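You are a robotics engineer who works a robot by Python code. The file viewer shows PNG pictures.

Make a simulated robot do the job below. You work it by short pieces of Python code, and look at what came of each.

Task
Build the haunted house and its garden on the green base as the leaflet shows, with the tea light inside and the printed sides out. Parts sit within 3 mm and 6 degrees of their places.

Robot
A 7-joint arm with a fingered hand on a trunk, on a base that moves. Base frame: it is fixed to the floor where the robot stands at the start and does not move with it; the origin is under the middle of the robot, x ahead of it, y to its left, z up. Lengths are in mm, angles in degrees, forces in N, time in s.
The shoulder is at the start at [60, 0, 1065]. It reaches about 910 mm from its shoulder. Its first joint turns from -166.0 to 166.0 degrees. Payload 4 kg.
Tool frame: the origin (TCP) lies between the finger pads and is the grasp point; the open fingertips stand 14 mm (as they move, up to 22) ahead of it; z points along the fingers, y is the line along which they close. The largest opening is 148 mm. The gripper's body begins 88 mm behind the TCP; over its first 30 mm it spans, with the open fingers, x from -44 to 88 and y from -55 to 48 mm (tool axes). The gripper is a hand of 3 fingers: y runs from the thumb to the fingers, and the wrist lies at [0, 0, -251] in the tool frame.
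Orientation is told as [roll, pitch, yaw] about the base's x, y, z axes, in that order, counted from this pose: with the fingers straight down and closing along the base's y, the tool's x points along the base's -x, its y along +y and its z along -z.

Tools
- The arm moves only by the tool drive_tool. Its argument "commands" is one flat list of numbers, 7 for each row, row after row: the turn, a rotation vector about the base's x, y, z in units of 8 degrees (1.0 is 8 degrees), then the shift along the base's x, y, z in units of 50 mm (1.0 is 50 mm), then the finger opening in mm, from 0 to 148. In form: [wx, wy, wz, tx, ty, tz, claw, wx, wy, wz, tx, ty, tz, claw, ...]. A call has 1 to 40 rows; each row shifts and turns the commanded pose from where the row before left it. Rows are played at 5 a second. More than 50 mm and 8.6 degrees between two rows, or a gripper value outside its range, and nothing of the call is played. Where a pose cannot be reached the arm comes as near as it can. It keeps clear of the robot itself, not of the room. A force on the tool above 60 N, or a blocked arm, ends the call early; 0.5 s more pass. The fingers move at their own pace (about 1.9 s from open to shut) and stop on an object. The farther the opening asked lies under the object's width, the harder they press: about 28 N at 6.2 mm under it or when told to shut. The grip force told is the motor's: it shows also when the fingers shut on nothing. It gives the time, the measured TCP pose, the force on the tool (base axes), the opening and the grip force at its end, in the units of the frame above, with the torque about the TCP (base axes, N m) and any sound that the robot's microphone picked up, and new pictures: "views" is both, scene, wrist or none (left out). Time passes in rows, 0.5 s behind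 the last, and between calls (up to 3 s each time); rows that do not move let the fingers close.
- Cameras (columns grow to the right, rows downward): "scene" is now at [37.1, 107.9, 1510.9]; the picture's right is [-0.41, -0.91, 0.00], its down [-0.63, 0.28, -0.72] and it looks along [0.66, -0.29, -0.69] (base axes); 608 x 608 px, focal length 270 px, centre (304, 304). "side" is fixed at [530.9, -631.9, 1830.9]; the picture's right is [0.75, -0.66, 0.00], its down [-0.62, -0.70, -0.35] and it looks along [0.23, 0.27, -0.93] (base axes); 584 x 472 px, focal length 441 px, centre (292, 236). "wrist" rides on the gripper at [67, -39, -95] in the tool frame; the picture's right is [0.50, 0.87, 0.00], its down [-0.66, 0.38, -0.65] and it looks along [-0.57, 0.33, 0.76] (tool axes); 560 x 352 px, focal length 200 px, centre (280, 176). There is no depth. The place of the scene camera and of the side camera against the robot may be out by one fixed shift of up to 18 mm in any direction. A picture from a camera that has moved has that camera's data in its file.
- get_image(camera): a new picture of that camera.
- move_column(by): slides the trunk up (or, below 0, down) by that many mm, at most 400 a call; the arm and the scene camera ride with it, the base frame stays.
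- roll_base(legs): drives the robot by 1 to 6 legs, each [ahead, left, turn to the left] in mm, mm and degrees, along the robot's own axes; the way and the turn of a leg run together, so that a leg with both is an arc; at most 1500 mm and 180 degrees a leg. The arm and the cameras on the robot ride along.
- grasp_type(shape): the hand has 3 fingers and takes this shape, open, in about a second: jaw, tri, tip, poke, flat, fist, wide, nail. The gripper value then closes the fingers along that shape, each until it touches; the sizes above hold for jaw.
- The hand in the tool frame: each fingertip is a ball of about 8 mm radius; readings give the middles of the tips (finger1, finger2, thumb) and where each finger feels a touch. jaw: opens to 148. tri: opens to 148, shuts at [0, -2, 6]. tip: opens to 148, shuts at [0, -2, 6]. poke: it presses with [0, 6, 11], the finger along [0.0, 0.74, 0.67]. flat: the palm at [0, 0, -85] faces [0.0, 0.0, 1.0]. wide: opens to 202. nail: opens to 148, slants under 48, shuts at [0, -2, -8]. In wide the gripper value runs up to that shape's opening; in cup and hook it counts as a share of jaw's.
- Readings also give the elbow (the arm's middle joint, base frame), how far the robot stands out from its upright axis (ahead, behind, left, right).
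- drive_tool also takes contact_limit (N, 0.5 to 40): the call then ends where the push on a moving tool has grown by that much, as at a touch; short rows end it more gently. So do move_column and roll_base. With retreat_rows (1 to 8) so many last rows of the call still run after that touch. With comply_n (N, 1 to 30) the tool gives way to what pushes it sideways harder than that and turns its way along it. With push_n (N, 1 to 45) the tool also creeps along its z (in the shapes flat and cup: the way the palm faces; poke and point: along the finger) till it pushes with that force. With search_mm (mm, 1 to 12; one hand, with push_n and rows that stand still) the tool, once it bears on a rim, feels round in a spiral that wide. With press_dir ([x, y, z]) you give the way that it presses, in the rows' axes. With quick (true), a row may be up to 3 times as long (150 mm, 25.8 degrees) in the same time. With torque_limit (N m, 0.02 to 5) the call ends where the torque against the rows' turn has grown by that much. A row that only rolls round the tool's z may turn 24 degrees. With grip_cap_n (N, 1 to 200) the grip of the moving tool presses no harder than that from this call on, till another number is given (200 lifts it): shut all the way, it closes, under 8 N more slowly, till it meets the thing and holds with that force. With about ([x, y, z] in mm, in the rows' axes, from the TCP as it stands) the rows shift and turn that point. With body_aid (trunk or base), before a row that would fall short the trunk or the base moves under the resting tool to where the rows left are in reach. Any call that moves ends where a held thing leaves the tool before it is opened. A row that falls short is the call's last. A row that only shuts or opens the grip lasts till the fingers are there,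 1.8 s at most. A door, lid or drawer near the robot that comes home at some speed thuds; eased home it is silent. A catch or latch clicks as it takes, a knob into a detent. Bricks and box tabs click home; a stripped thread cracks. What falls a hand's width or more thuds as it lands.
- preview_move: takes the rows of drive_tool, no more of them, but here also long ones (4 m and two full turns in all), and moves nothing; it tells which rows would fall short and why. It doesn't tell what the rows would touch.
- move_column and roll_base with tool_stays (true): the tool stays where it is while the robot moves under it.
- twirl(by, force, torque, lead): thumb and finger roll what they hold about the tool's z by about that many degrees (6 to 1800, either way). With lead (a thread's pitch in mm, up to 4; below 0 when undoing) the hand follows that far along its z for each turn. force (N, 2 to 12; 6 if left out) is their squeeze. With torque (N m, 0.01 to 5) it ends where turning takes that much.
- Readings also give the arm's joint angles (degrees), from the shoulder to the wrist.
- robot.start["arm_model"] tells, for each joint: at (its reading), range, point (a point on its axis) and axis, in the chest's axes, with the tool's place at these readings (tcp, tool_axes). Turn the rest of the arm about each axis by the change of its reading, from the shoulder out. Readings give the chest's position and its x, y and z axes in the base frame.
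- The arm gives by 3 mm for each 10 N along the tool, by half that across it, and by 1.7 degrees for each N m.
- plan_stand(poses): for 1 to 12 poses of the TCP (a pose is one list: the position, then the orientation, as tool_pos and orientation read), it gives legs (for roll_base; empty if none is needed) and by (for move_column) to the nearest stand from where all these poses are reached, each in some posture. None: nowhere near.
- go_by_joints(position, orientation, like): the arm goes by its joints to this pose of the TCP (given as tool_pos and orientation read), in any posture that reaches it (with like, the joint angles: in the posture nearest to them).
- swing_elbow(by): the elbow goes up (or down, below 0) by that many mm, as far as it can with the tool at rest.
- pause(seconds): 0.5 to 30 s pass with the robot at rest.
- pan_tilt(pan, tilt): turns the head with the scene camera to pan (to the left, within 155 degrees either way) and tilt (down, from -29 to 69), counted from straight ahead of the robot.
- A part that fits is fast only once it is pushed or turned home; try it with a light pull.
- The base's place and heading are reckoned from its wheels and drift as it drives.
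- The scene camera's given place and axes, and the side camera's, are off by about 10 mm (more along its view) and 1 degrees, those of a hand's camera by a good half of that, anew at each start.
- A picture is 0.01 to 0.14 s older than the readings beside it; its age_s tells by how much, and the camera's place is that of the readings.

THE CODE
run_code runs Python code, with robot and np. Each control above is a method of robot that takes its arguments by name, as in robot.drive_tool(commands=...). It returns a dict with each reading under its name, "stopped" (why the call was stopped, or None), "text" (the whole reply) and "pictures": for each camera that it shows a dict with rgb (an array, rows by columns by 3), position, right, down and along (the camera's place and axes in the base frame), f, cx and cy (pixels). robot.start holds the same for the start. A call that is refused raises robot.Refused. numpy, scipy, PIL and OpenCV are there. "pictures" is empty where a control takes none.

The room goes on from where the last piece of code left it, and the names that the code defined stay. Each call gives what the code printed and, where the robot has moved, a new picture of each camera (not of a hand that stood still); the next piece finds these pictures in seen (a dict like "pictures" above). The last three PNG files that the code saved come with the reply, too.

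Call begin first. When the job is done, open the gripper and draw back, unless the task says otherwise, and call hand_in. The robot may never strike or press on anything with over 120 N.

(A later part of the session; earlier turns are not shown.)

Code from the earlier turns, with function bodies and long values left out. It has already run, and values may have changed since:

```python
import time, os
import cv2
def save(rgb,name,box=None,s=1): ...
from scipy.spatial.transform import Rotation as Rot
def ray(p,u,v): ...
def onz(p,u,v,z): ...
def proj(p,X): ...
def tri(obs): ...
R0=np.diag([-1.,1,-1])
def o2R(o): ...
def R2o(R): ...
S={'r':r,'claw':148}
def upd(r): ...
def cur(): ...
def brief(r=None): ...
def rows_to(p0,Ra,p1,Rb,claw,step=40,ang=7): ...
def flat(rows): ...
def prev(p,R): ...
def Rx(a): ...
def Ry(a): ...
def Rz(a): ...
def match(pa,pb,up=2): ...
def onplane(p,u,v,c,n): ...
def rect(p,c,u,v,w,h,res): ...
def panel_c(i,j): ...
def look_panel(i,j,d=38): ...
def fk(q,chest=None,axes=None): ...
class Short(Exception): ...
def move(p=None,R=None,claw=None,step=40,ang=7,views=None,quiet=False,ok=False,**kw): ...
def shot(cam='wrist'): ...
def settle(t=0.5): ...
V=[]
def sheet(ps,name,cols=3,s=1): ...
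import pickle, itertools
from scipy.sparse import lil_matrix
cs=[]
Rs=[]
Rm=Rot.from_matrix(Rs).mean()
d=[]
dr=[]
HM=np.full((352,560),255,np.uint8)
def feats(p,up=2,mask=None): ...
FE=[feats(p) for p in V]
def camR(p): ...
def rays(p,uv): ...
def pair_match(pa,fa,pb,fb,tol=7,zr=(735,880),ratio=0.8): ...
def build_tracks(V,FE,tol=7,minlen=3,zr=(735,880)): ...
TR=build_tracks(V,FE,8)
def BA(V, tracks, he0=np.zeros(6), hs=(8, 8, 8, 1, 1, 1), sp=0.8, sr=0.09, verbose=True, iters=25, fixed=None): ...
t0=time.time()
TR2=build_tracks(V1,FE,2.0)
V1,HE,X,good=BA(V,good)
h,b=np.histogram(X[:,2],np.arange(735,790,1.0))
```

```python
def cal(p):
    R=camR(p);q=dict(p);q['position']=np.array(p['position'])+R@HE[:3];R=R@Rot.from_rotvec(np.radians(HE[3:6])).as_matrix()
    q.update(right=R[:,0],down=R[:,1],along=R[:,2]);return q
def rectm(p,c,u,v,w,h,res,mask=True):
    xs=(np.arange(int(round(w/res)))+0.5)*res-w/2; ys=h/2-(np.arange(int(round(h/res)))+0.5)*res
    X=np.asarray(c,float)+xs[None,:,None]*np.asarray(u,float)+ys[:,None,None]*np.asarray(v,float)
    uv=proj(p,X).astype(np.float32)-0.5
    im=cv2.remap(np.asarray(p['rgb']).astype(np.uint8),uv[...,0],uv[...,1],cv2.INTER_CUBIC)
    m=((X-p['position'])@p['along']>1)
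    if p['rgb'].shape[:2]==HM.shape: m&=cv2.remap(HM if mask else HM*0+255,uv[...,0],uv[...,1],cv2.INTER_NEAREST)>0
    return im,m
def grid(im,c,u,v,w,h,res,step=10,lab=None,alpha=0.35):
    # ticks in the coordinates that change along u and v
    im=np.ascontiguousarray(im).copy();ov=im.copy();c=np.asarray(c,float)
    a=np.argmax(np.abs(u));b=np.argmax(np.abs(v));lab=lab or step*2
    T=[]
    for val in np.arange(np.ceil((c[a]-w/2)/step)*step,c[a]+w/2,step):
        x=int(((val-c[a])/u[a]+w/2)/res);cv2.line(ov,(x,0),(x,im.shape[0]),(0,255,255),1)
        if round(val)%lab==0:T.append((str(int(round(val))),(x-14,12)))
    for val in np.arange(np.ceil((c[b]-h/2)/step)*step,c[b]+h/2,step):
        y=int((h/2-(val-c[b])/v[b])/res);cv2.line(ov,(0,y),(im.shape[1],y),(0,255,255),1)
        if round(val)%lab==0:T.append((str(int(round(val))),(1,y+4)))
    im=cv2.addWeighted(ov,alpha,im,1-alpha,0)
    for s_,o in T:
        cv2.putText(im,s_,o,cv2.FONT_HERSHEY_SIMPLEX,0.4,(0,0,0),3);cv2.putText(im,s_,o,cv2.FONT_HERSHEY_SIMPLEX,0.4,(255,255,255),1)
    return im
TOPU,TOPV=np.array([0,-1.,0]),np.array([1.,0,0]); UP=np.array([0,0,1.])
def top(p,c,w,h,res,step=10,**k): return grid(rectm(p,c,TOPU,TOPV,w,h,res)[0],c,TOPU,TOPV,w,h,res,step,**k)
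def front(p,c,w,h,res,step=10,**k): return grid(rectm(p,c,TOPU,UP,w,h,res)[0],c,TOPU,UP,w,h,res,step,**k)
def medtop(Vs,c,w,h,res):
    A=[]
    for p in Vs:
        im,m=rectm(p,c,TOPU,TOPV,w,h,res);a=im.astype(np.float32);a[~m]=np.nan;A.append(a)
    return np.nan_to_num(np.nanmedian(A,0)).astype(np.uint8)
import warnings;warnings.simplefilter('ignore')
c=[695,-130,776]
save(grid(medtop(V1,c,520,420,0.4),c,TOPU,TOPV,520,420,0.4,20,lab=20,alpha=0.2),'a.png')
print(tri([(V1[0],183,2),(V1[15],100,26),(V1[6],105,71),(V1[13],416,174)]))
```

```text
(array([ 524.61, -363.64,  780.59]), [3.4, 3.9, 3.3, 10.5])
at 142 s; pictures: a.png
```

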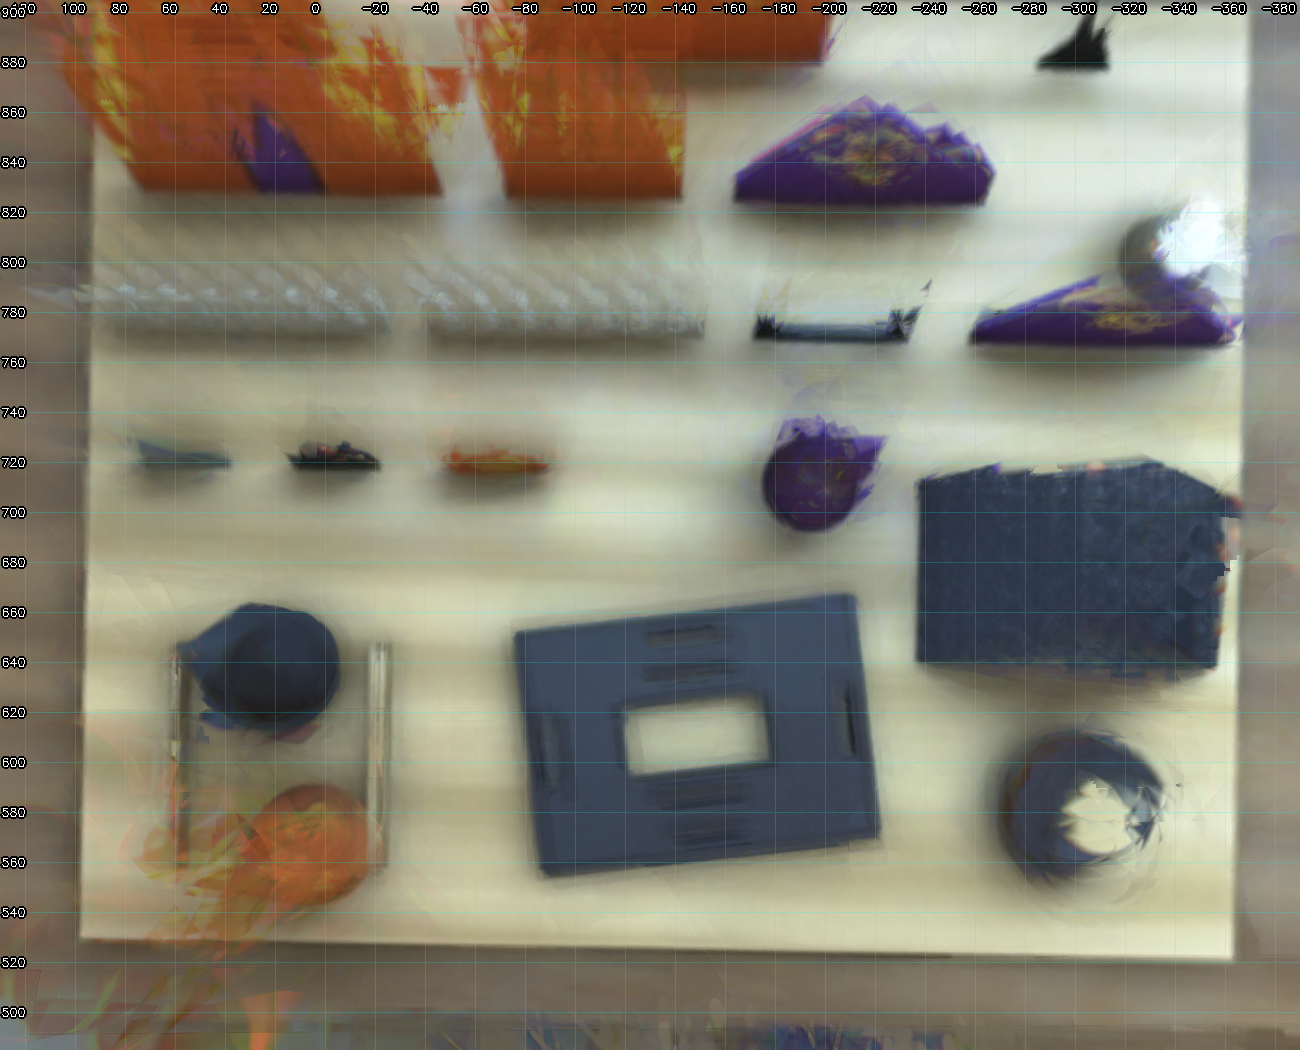

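```python
ims=[front(V1[3],[827,-20,815],260,100,0.2),front(V1[4],[826,-150,815],260,100,0.2)]
save(np.vstack(ims),'a.png')
ims=[front(V1[19],[770,-130,815],260,100,0.2),front(V1[5],[768,-270,815],260,100,0.2)]
save(np.vstack(ims),'b.png')
ims=[front(V1[2],[718,0,810],260,90,0.2),front(V1[5],[878,-240,825],260,120,0.2)]
save(np.vstack(ims),'c.png')
```

```text
at 142 s; pictures: a.png, b.png, c.png
```

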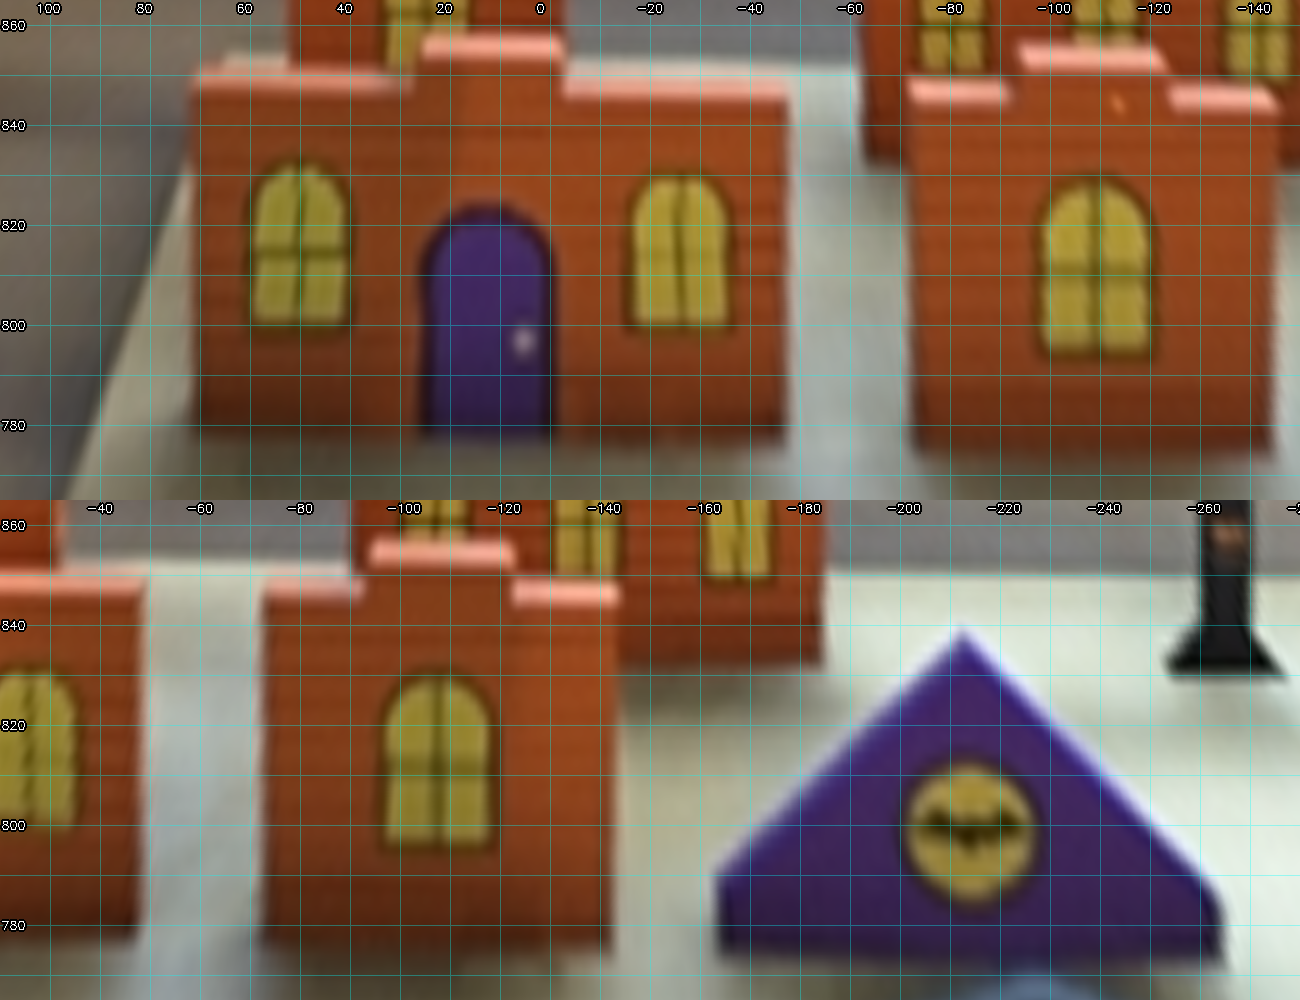

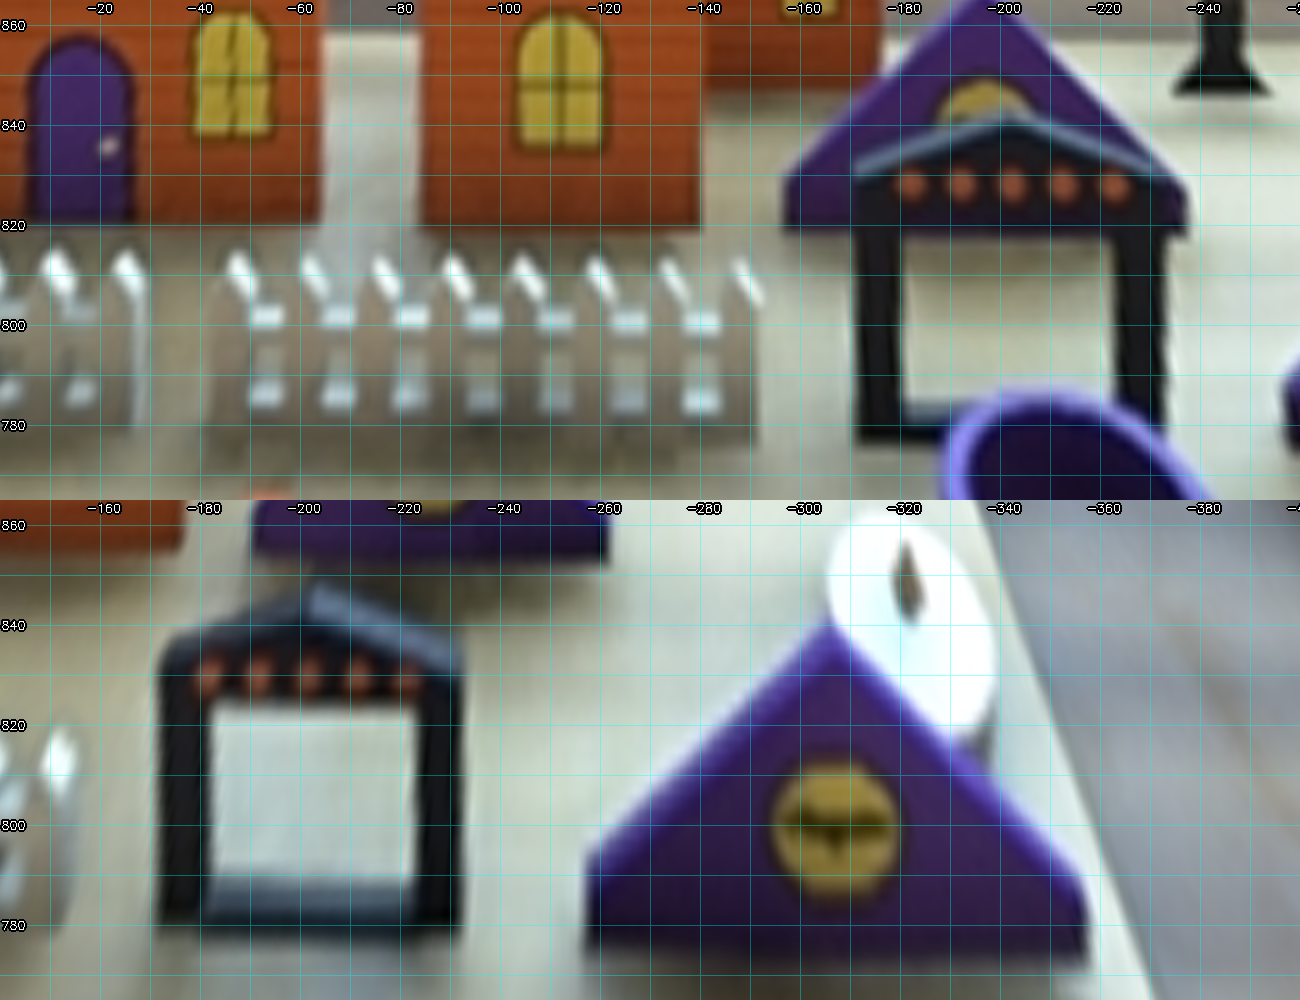

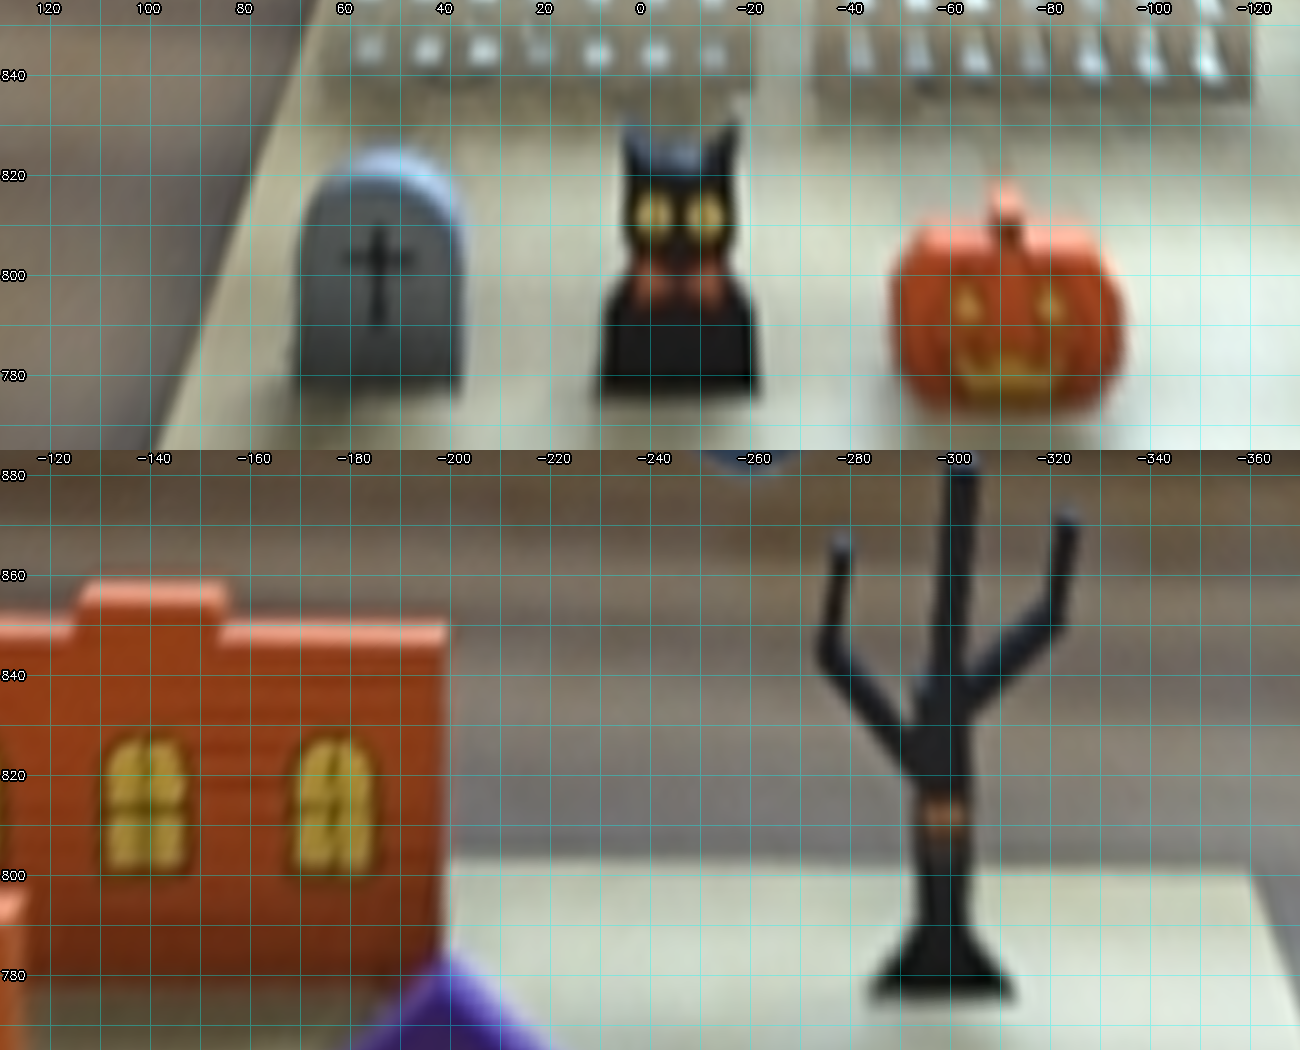

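```python
LEAF=np.array([[687,-477,1024],[675,-906,1024],[516,-894,760],[528,-470,760]],float)
def leaf_pts():
    a=np.linspace(0,1,44)[:,None,None];b=np.linspace(0,1,30)[None,:,None]
    return ((LEAF[0]*(1-a)+LEAF[1]*a)*(1-b)+(LEAF[3]*(1-a)+LEAF[2]*a)*b).reshape(-1,3)
LPT=leaf_pts()
def segd(P,a,b):
    d=b-a;t=np.clip((P-a)@d/(d@d),0,1);return np.linalg.norm(P-a-t[:,None]*d,axis=1),t
def clear_arm(sh,el,wr,tcp,R,P=None):
    P=LPT if P is None else P
    out={}
    d,t=segd(P,sh,el);out['upper']=(d-58).min()
    d,t=segd(P,el,wr);out['fore']=(d-(55-17*t)).min()
    d,t=segd(P,wr,tcp-R[:,2]*60);out['hand']=(d-(42+15*t)).min()
    d,t=segd(P,tcp+R@[30,-17,-135],tcp+R@[85,-50,-105]);out['cam']=(d-25).min()
    return {k:int(v) for k,v in out.items()}
def clr():
    pp,T=fk(S['r']['joint angles']);return clear_arm(pp[1],pp[3],pp[5],pp[7],T)
def ik_up(sh,tcp,R):
    sh=np.array(sh,float);wr=np.array(tcp,float)-R[:,2]*250.7;d=wr-sh;L=np.linalg.norm(d);a,b=338.6,325.4
    if L>a+b-0.5: return None,wr,L
    x=(L*L+a*a-b*b)/(2*L);h=np.sqrt(a*a-x*x);e=d/L;u=UP-e*e[2];u/=np.linalg.norm(u)
    return sh+e*x+u*h,wr,L
def tilt(yaw,t,az=0):
    # fingers lean by t toward azimuth az (0 = +x)
    return Rz(az)@Ry(-t)@Rz(-az)@Rz(yaw)@R0
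move([650,-200,1060],Rz(-30)@R0)
r=upd(robot.move_column(by=85));brief();print(r['trunk travel left (down, up)'])
G=[]
for pos,R in [((700,-330,1060),tilt(-70,0)),((790,-380,1060),tilt(-90,0)),((800,-400,980),tilt(-100,0)),((820,-380,930),tilt(-120,0))]:
    print(prev(pos,R)[:60])
    move(pos,R);settle();G.append(shot());print(clr(),S['r']['joint angles'])
sheet(G,'a.png',2,1.3)
```

```text
t 143.0 pos [649.2, -200.5, 1062.2] ori [0.1, -0.2, -29.9] F [0.8, 0.0, 0.8] T [0.04, -0.01, -0.01] open 147.1 gf 0.2 stop None
t 144.6 pos [649.9, -199.1, 1144.7] ori [0.0, -0.2, -29.9] F [-0.2, 0.3, -0.4] T [0.01, 0.0, -0.01] open 147.1 gf 0.1 stop None
[-585.0, 5.0]
every row is in reach
fingertips at the last pose, as now be
t 146.2 pos [700.4, -330.6, 1060.9] ori [0.1, 0.0, -70.1] F [-0.2, -0.6, -0.2] T [-0.02, -0.03, -0.02] open 147.1 gf 0.0 stop None
{'upper': 424, 'fore': 284, 'hand': 118, 'cam': 215} [-2.8, 23.8, -6.6, 96.6, 3.1, 59.6, -25.4]
every row is in reach
fingertips at the last pose, as now be
t 147.7 pos [789.1, -379.9, 1059.2] ori [-0.4, 0.2, -90.2] F [-0.6, -0.3, 0.5] T [0.01, -0.01, 0.02] open 147.1 gf 0.1 stop None
{'upper': 375, 'fore': 279, 'hand': 112, 'cam': 203} [1.0, 40.4, -10.5, 69.4, 7.3, 71.0, -11.9]
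every row is in reach
fingertips at the last pose, as now be
t 149.2 pos [801.8, -400.6, 979.9] ori [-0.3, -0.2, -99.7] F [-0.4, -0.2, 0.4] T [-0.01, 0.03, -0.02] open 147.1 gf 0.0 stop None
{'upper': 340, 'fore': 210, 'hand': 80, 'cam': 150} [2.1, 47.8, -11.7, 70.6, 9.6, 62.8, -5.3]
every row is in reach
fingertips at the last pose, as now be
t 150.7 pos [819.4, -379.8, 928.3] ori [0.0, 0.0, -120.3] F [0.3, 0.3, 0.8] T [-0.01, -0.03, -0.02] open 147.1 gf 0.1 stop None
{'upper': 311, 'fore': 184, 'hand': 109, 'cam': 166} [-1.7, 54.9, -15.0, 67.4, 14.3, 59.3, 15.1]
at 151 s; pictures: scene, wrist, side, a.png
```

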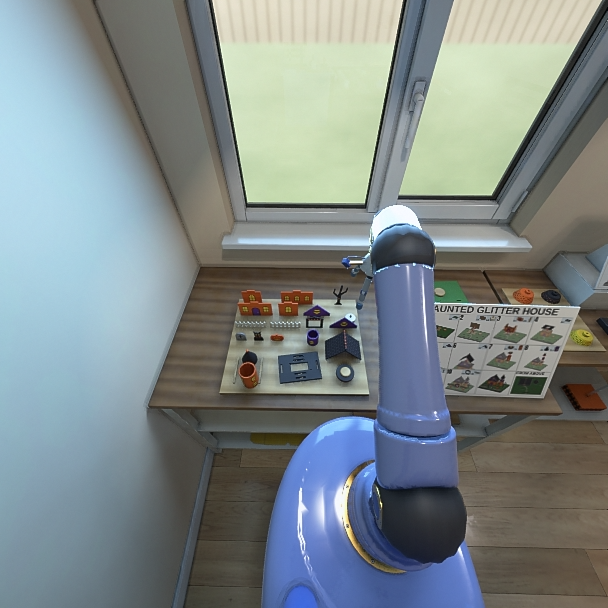

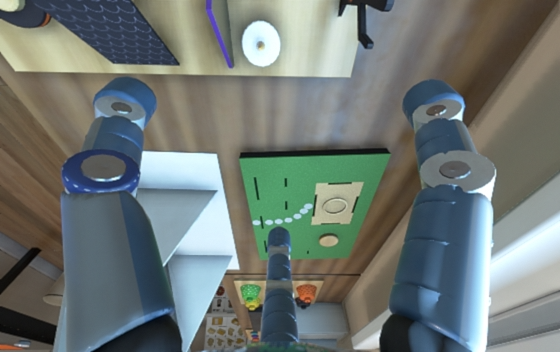

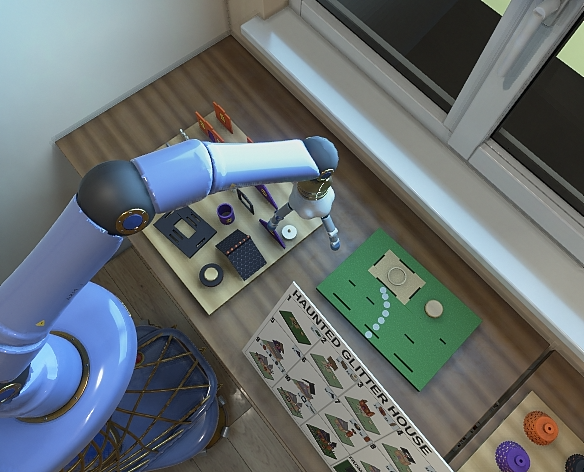

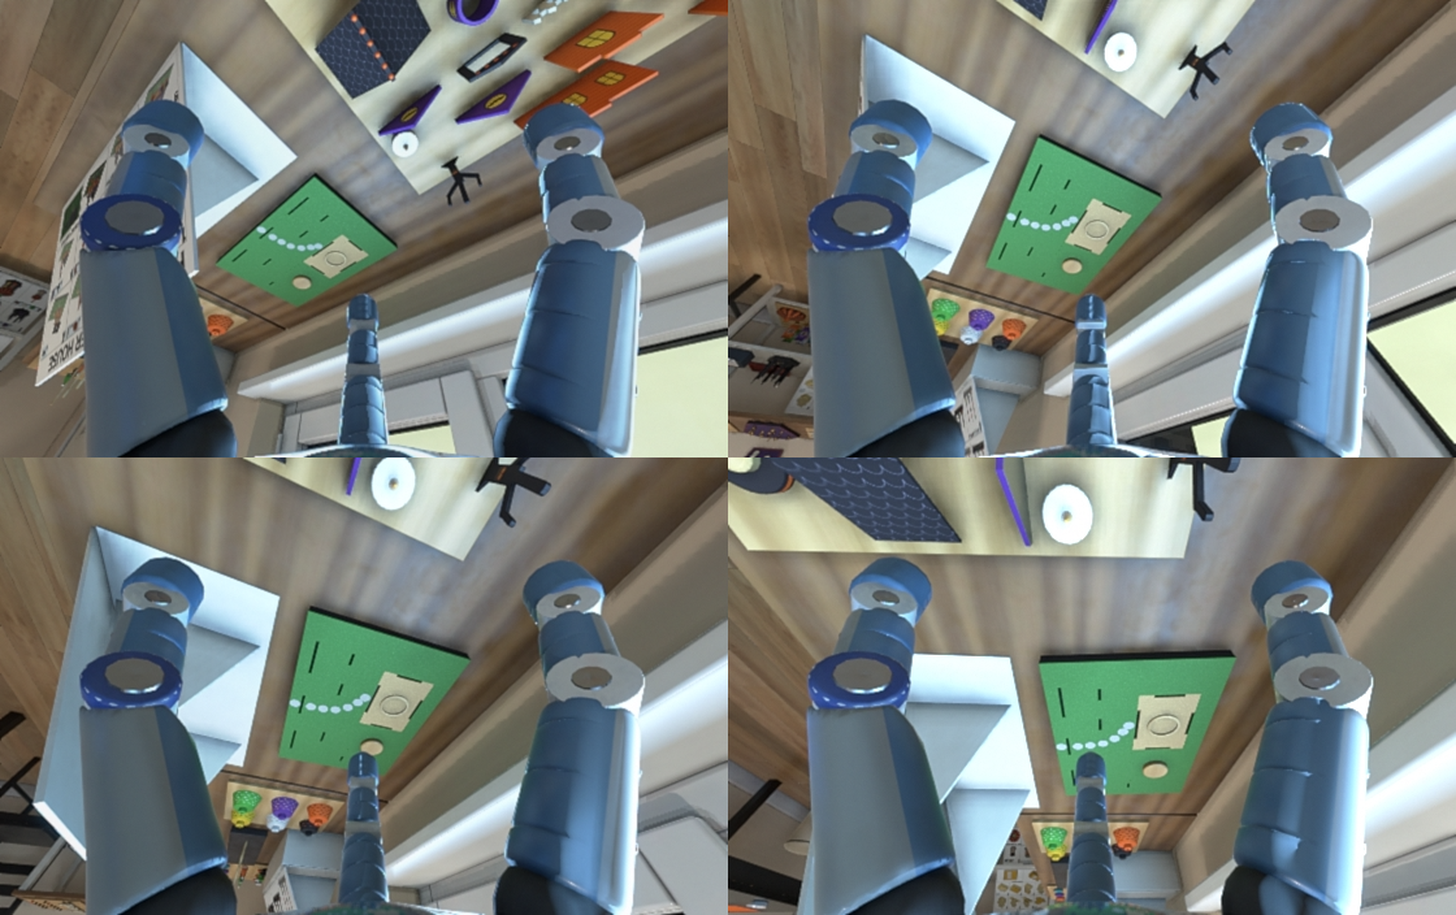

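```python
G1=[cal(p) for p in G]
def q(i,x,y): return (G1[i],(x-(i%2)*728)/1.3,(y-(i//2)*457.6)/1.3)
print('near-left',tri([q(0,316,176),q(1,1039,139),q(2,310,611),q(3,1040,662)]))
print('far-left',tri([q(0,397,245),q(1,1161,197),q(2,470,659),q(3,1236,656)]))
print('near-right',tri([q(0,216,266),q(1,986,266),q(2,279,752),q(3,1057,794)]))
print('foot',tri([q(0,297,157),q(1,1015,122),q(2,279,596),q(3,1010,657)]))
print('leaf bottom',tri([q(0,183,43),q(1,864,36),q(2,95,527)]))
print('rib',tri([q(0,259,179),q(1,990,162),q(2,259,645),q(3,1009,704)]))
print('tray',tri([q(0,417,196),q(1,1165,118),q(2,463,560),q(3,1185,557)]))
print('leaf TR',tri([q(0,38,385),q(2,35,803)]))
c=[880,-640,780]
save(top(G1[2],c,400,300,0.35,20,lab=20),'a.png')
```

```text
near-left (array([ 759.56, -484.27,  774.55]), [2.2, 2.2, 1.0, 0.1])
far-left (array([ 996.05, -481.11,  762.88]), [4.2, 0.7, 1.1, 3.8])
near-right (array([ 764.09, -779.17,  797.44]), [5.6, 6.1, 6.8, 8.6])
foot (array([ 719.25, -486.45,  760.82]), [0.5, 0.9, 2.0, 0.9])
leaf bottom (array([ 530.26, -475.5 ,  768.32]), [0.6, 1.2, 0.7])
rib (array([ 703.9 , -565.6 ,  765.21]), [0.5, 2.7, 1.9, 0.7])
tray (array([ 904.9 , -370.05,  770.92]), [4.6, 1.8, 2.3, 1.6])
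leaf TR (array([ 653.68, -516.68, 1061.86]), [44.6, 44.6])
at 151 s; pictures: a.png
```

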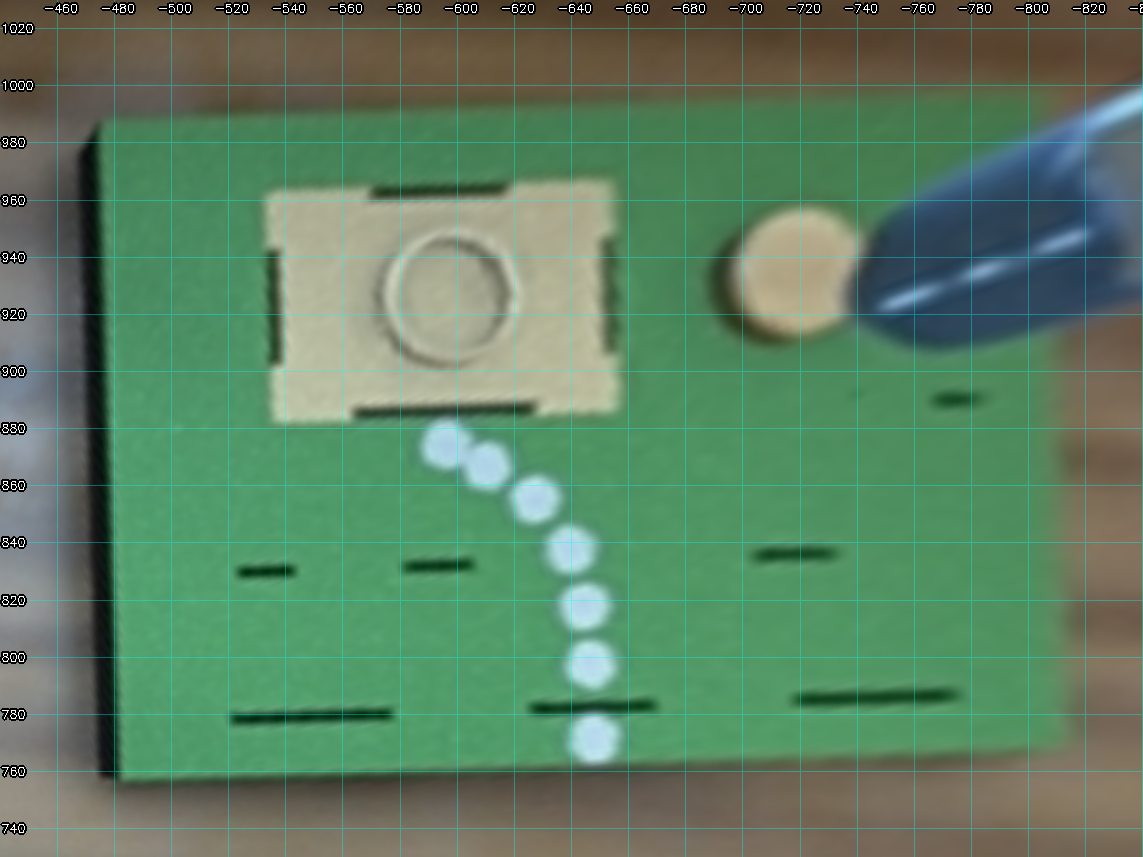

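```python
move([780,-330,1050],tilt(-120,0))
GP=[]
for pos,R in [((560,-300,1080),Rx(20)@tilt(-120,0)),((480,-250,1080),Rx(25)@tilt(-120,0)),((430,-450,1080),Rx(35)@tilt(-120,0)),((470,-100,1080),Rx(15)@tilt(-120,0))]:
    print(prev(pos,R)[:160])
    move(pos,R);settle();GP.append(cal(shot()));print(clr(),S['r']['joint angles'],GP[-1]['position'],S['r']['stands out'])
sheet(GP,'a.png',2,1.5)
```

```text
t 152.4 pos [780.7, -329.4, 1049.6] ori [0.4, 0.1, -120.1] F [0.3, 0.4, 1.1] T [0.0, -0.03, 0.03] open 147.1 gf 0.0 stop None
every row is in reach
fingertips at the last pose, as now bent (base frame): [[630.0, -259.0, 1089.0], [560.0, -374.0, 1048.0], [488.0, -259.0, 1090.0]]
t 154.0 pos [558.2, -300.5, 1079.9] ori [-10.3, 17.2, -121.5] F [-0.2, -0.3, 0.5] T [0.02, 0.01, -0.02] open 147.1 gf 0.0 stop None
{'upper': 424, 'fore': 293, 'hand': 173, 'cam': 259} [-1.0, 3.4, -14.5, 124.0, 23.4, 60.1, 2.6] [ 557.57 -259.08 1198.35] [467.0, 316.0, 329.0, 273.0]
every row is in reach
fingertips at the last pose, as now bent (base frame): [[552.0, -209.0, 1093.0], [482.0, -320.0, 1042.0], [410.0, -210.0, 1093.0]]
t 155.4 pos [480.6, -249.3, 1081.5] ori [-13.0, 21.2, -122.1] F [0.8, -1.2, -0.1] T [-0.02, 0.0, -0.02] open 147.1 gf 0.1 stop None
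{'upper': 424, 'fore': 332, 'hand': 251, 'cam': 321} [-2.8, -9.6, -12.2, 139.1, 26.6, 58.2, 4.1] [ 479.57 -218.   1202.52] [389.0, 316.0, 329.0, 273.0]
every row is in reach
fingertips at the last pose, as now bent (base frame): [[501.0, -414.0, 1099.0], [430.0, -514.0, 1029.0], [359.0, -413.0, 1099.0]]
t 157.6 pos [429.4, -450.9, 1080.5] ori [-19.3, 29.9, -125.5] F [-0.1, 0.5, 0.0] T [0.01, -0.01, 0.01] open 147.1 gf 0.1 stop None
{'upper': 424, 'fore': 327, 'hand': 217, 'cam': 292} [20.0, 10.4, -38.4, 124.2, 23.5, 80.4, -40.8] [ 428.06 -442.96 1204.58] [340.0, 316.0, 329.0, 347.0]
every row is in reach
fingertips at the last pose, as now bent (base frame): [[542.0, -58.0, 1084.0], [471.0, -176.0, 1052.0], [399.0, -59.0, 1084.0]]
t 160.3 pos [469.7, -100.4, 1079.1] ori [-7.9, 13.0, -121.0] F [0.4, 0.1, 0.3] T [0.0, -0.02, 0.03] open 147.1 gf 0.1 stop None
{'upper': 425, 'fore': 442, 'hand': 378, 'cam': 448} [-15.1, -7.0, 15.1, 134.4, 21.3, 46.7, 45.7] [ 468.37  -49.88 1193.18] [377.0, 316.0, 329.0, 273.0]
at 161 s; pictures: scene, wrist, side, a.png
```

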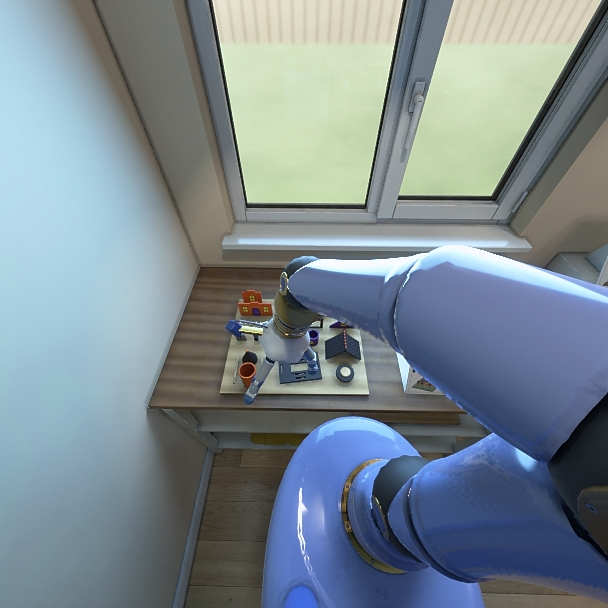

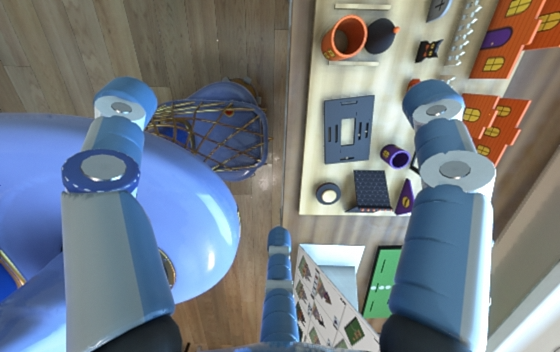

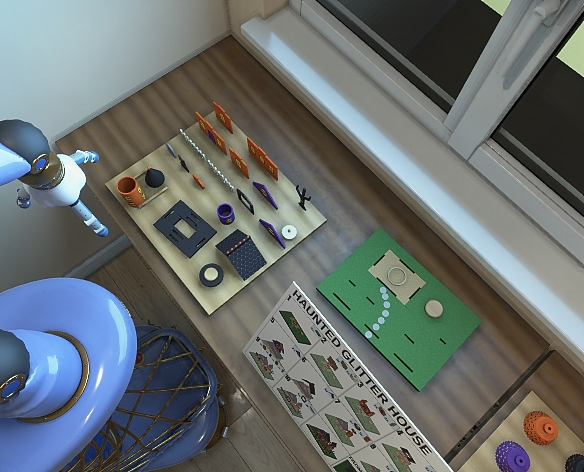

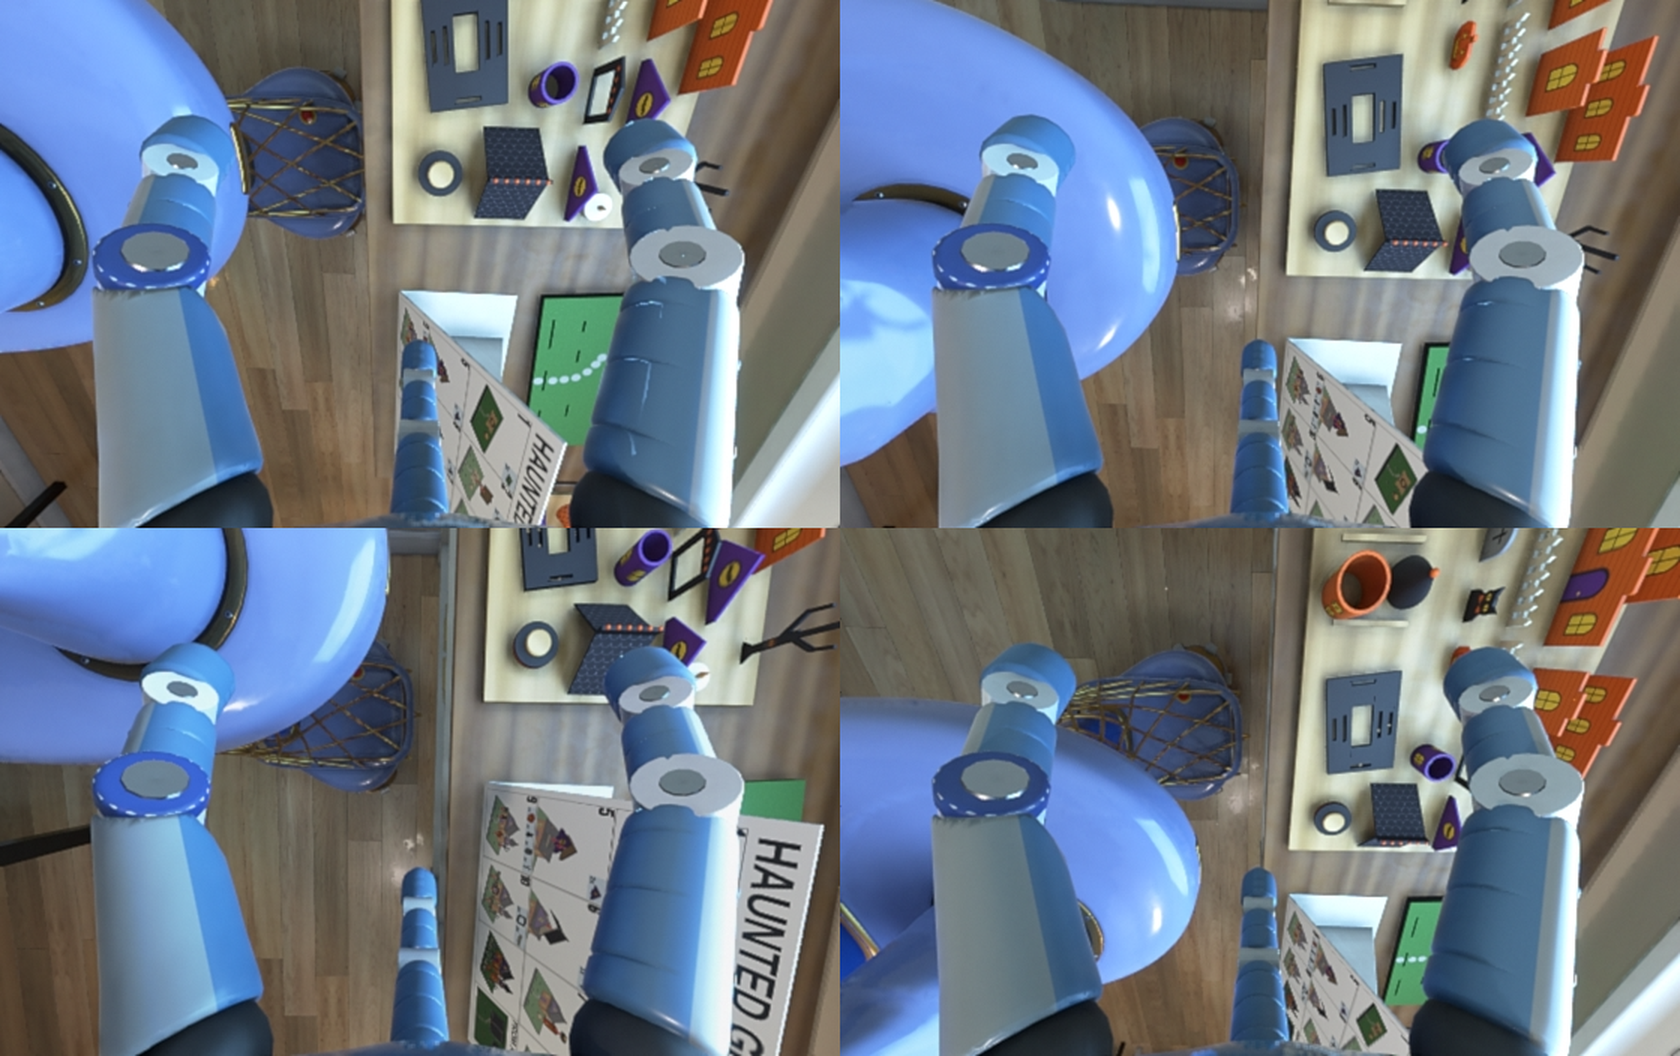

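```python
def q2(i,x,y): return (GP[i],(x-(i%2)*840)/1.5,(y-(i//2)*528)/1.5)
print('leaf TL',tri([q2(0,567,445),q2(2,824,824)]))
c=[430,-306,120]
ims=[top(GP[i],c,600,300,0.6,20,lab=40,alpha=0.2) for i in (1,2,3)]
save(np.vstack(ims),'a.png')
```

```text
leaf TL (array([ 678.53, -485.38, 1026.3 ]), [0.4, 0.4])
at 161 s; pictures: a.png
```

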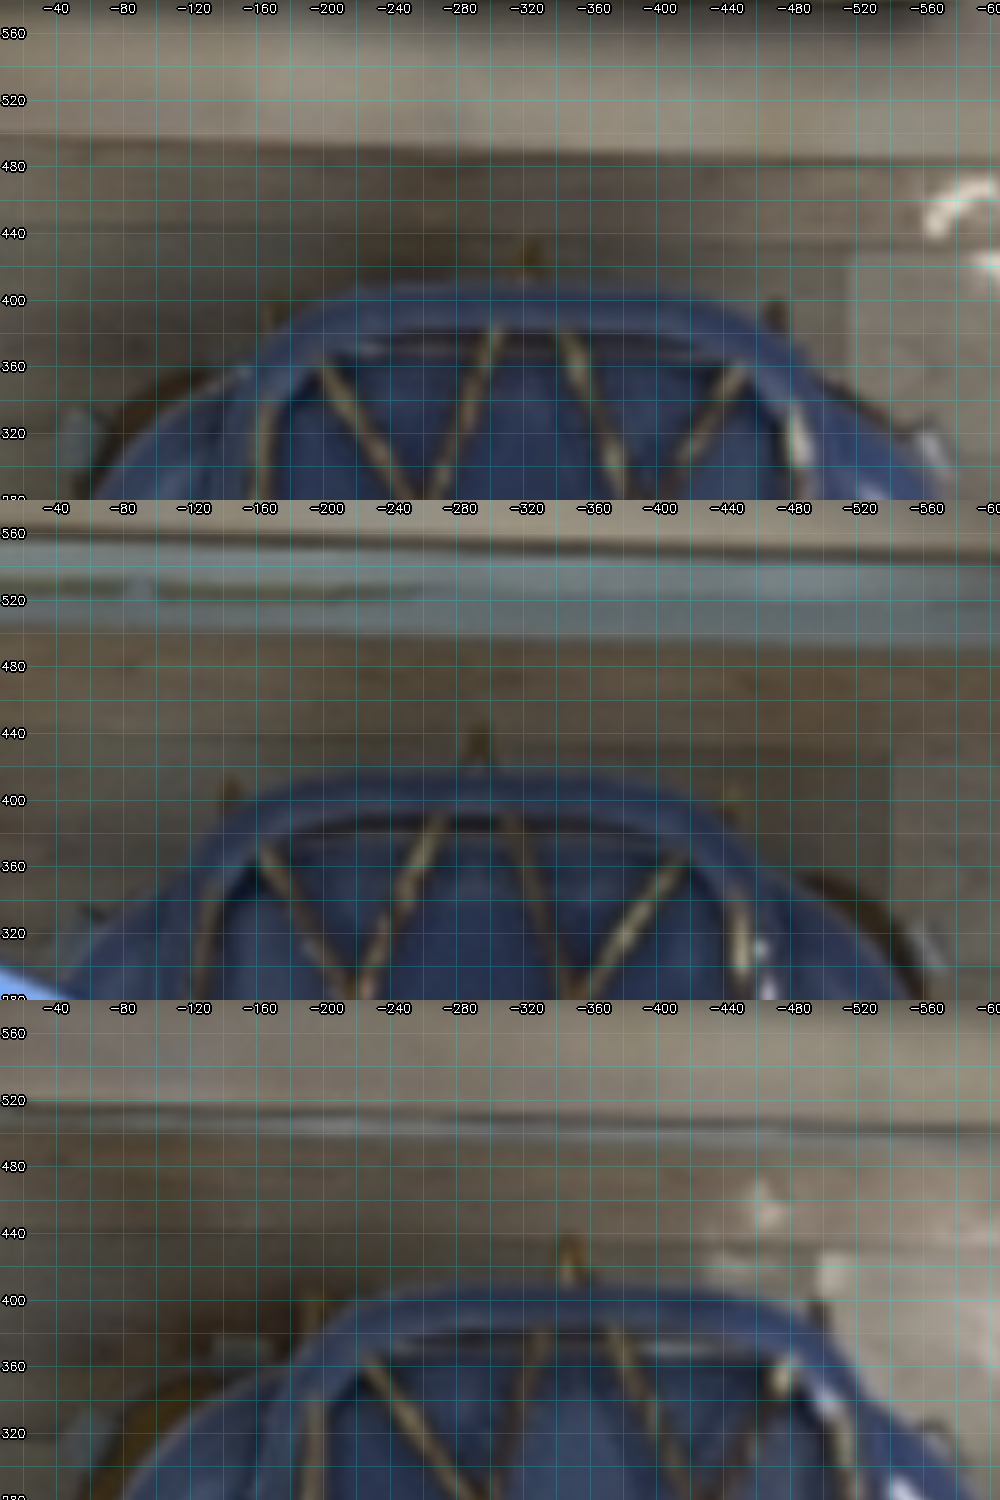

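```python
LEAF=np.array([[681,-483,1027],[670,-910,1027],[516,-900,762],[528,-476,762]],float);LPT=leaf_pts()
R=Rz(-90)@R0
print(prev([480,-200,1400],R))
move([480,-200,1400],R);print(S['r']['joint angles'])
r=upd(robot.pan_tilt(pan=0,tilt=25))
move(R=Rz(0)@R0)
H=[]
def grip(c,n=3,**kw):
    S['claw']=c
    return upd(robot.drive_tool(commands=[0,0,0,0,0,0,c]*n,**kw))
ims=[]
for sh,cs_ in (('tri',(60,40,20,4)),('jaw',(60,40,20,4)),('nail',(60,40,20,4))):
    upd(robot.grasp_type(shape=sh));grip(148,1)
    for c_ in cs_:
        grip(c_,1);settle(1.0);p=shot('scene');H.append(p);tp,tR=cur()
        print(sh,c_,S['r']['opening'],S['r']['fingertips'])
        ims.append(grid(rectm(p,tp+[0,0,45],TOPU,UP,150,150,0.36)[0],[0,0,45],TOPU,UP,150,150,0.36,10,alpha=0.2))
print(p['position'])
sheet(ims,'a.png',4)
```

```text
every row is in reach
fingertips at the last pose, as now bent (base frame): [[521.0, -129.0, 1395.0], [522.0, -270.0, 1395.0], [399.0, -200.0, 1394.0]]
t 162.9 pos [481.4, -199.9, 1401.4] ori [0.3, -0.1, -90.1] F [-0.2, 1.0, -0.1] T [0.02, 0.01, 0.01] open 147.1 gf 0.1 stop None
[-13.7, -8.7, 8.5, 74.9, 1.2, 113.4, 22.0]
t 167.2 pos [480.1, -198.8, 1400.8] ori [0.1, 0.2, 0.6] F [0.2, 0.8, 0.3] T [0.0, 0.0, -0.03] open 147.1 gf 0.1 stop None
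tri 60 58.4 [[31.2, 18.6, 5.9], [-33.0, 18.4, 6.2], [0.4, -38.3, 5.8]]
tri 40 40.0 [[24.0, 14.0, 6.8], [-23.7, 14.0, 6.1], [0.7, -28.2, 6.7]]
tri 20 18.9 [[14.5, 9.0, 5.6], [-14.2, 9.4, 5.8], [-0.2, -17.8, 6.2]]
tri 4 4.3 [[7.8, 4.5, 5.1], [-8.1, 4.1, 5.6], [0.0, -9.5, 6.2]]
jaw 60 60.9 [[33.0, 19.3, 6.3], [-34.0, 19.2, 5.8], [-0.1, -38.0, 6.3]]
jaw 40 39.2 [[23.9, 14.4, 6.6], [-23.8, 13.3, 6.3], [0.5, -27.9, 6.3]]
jaw 20 19.2 [[14.7, 9.3, 6.0], [-15.3, 9.5, 5.1], [-0.2, -17.8, 6.3]]
jaw 4 4.1 [[8.0, 5.3, 6.3], [-7.8, 5.4, 5.9], [-0.3, -10.3, 5.7]]
nail 60 59.1 [[32.2, 18.6, -0.5], [-33.0, 18.9, -1.5], [0.0, -38.1, -1.5]]
nail 40 39.2 [[24.4, 14.5, -7.9], [-23.6, 13.6, -8.1], [-0.3, -28.2, -8.3]]
nail 20 19.8 [[14.3, 9.5, -9.1], [-16.0, 9.2, -8.6], [-0.2, -18.5, -7.8]]
nail 4 3.6 [[8.7, 5.6, -8.6], [-8.2, 4.9, -8.7], [0.5, -9.8, -8.3]]
[ 238.  -155.7 1634.5]
at 201 s; pictures: scene, wrist, side, a.png
```

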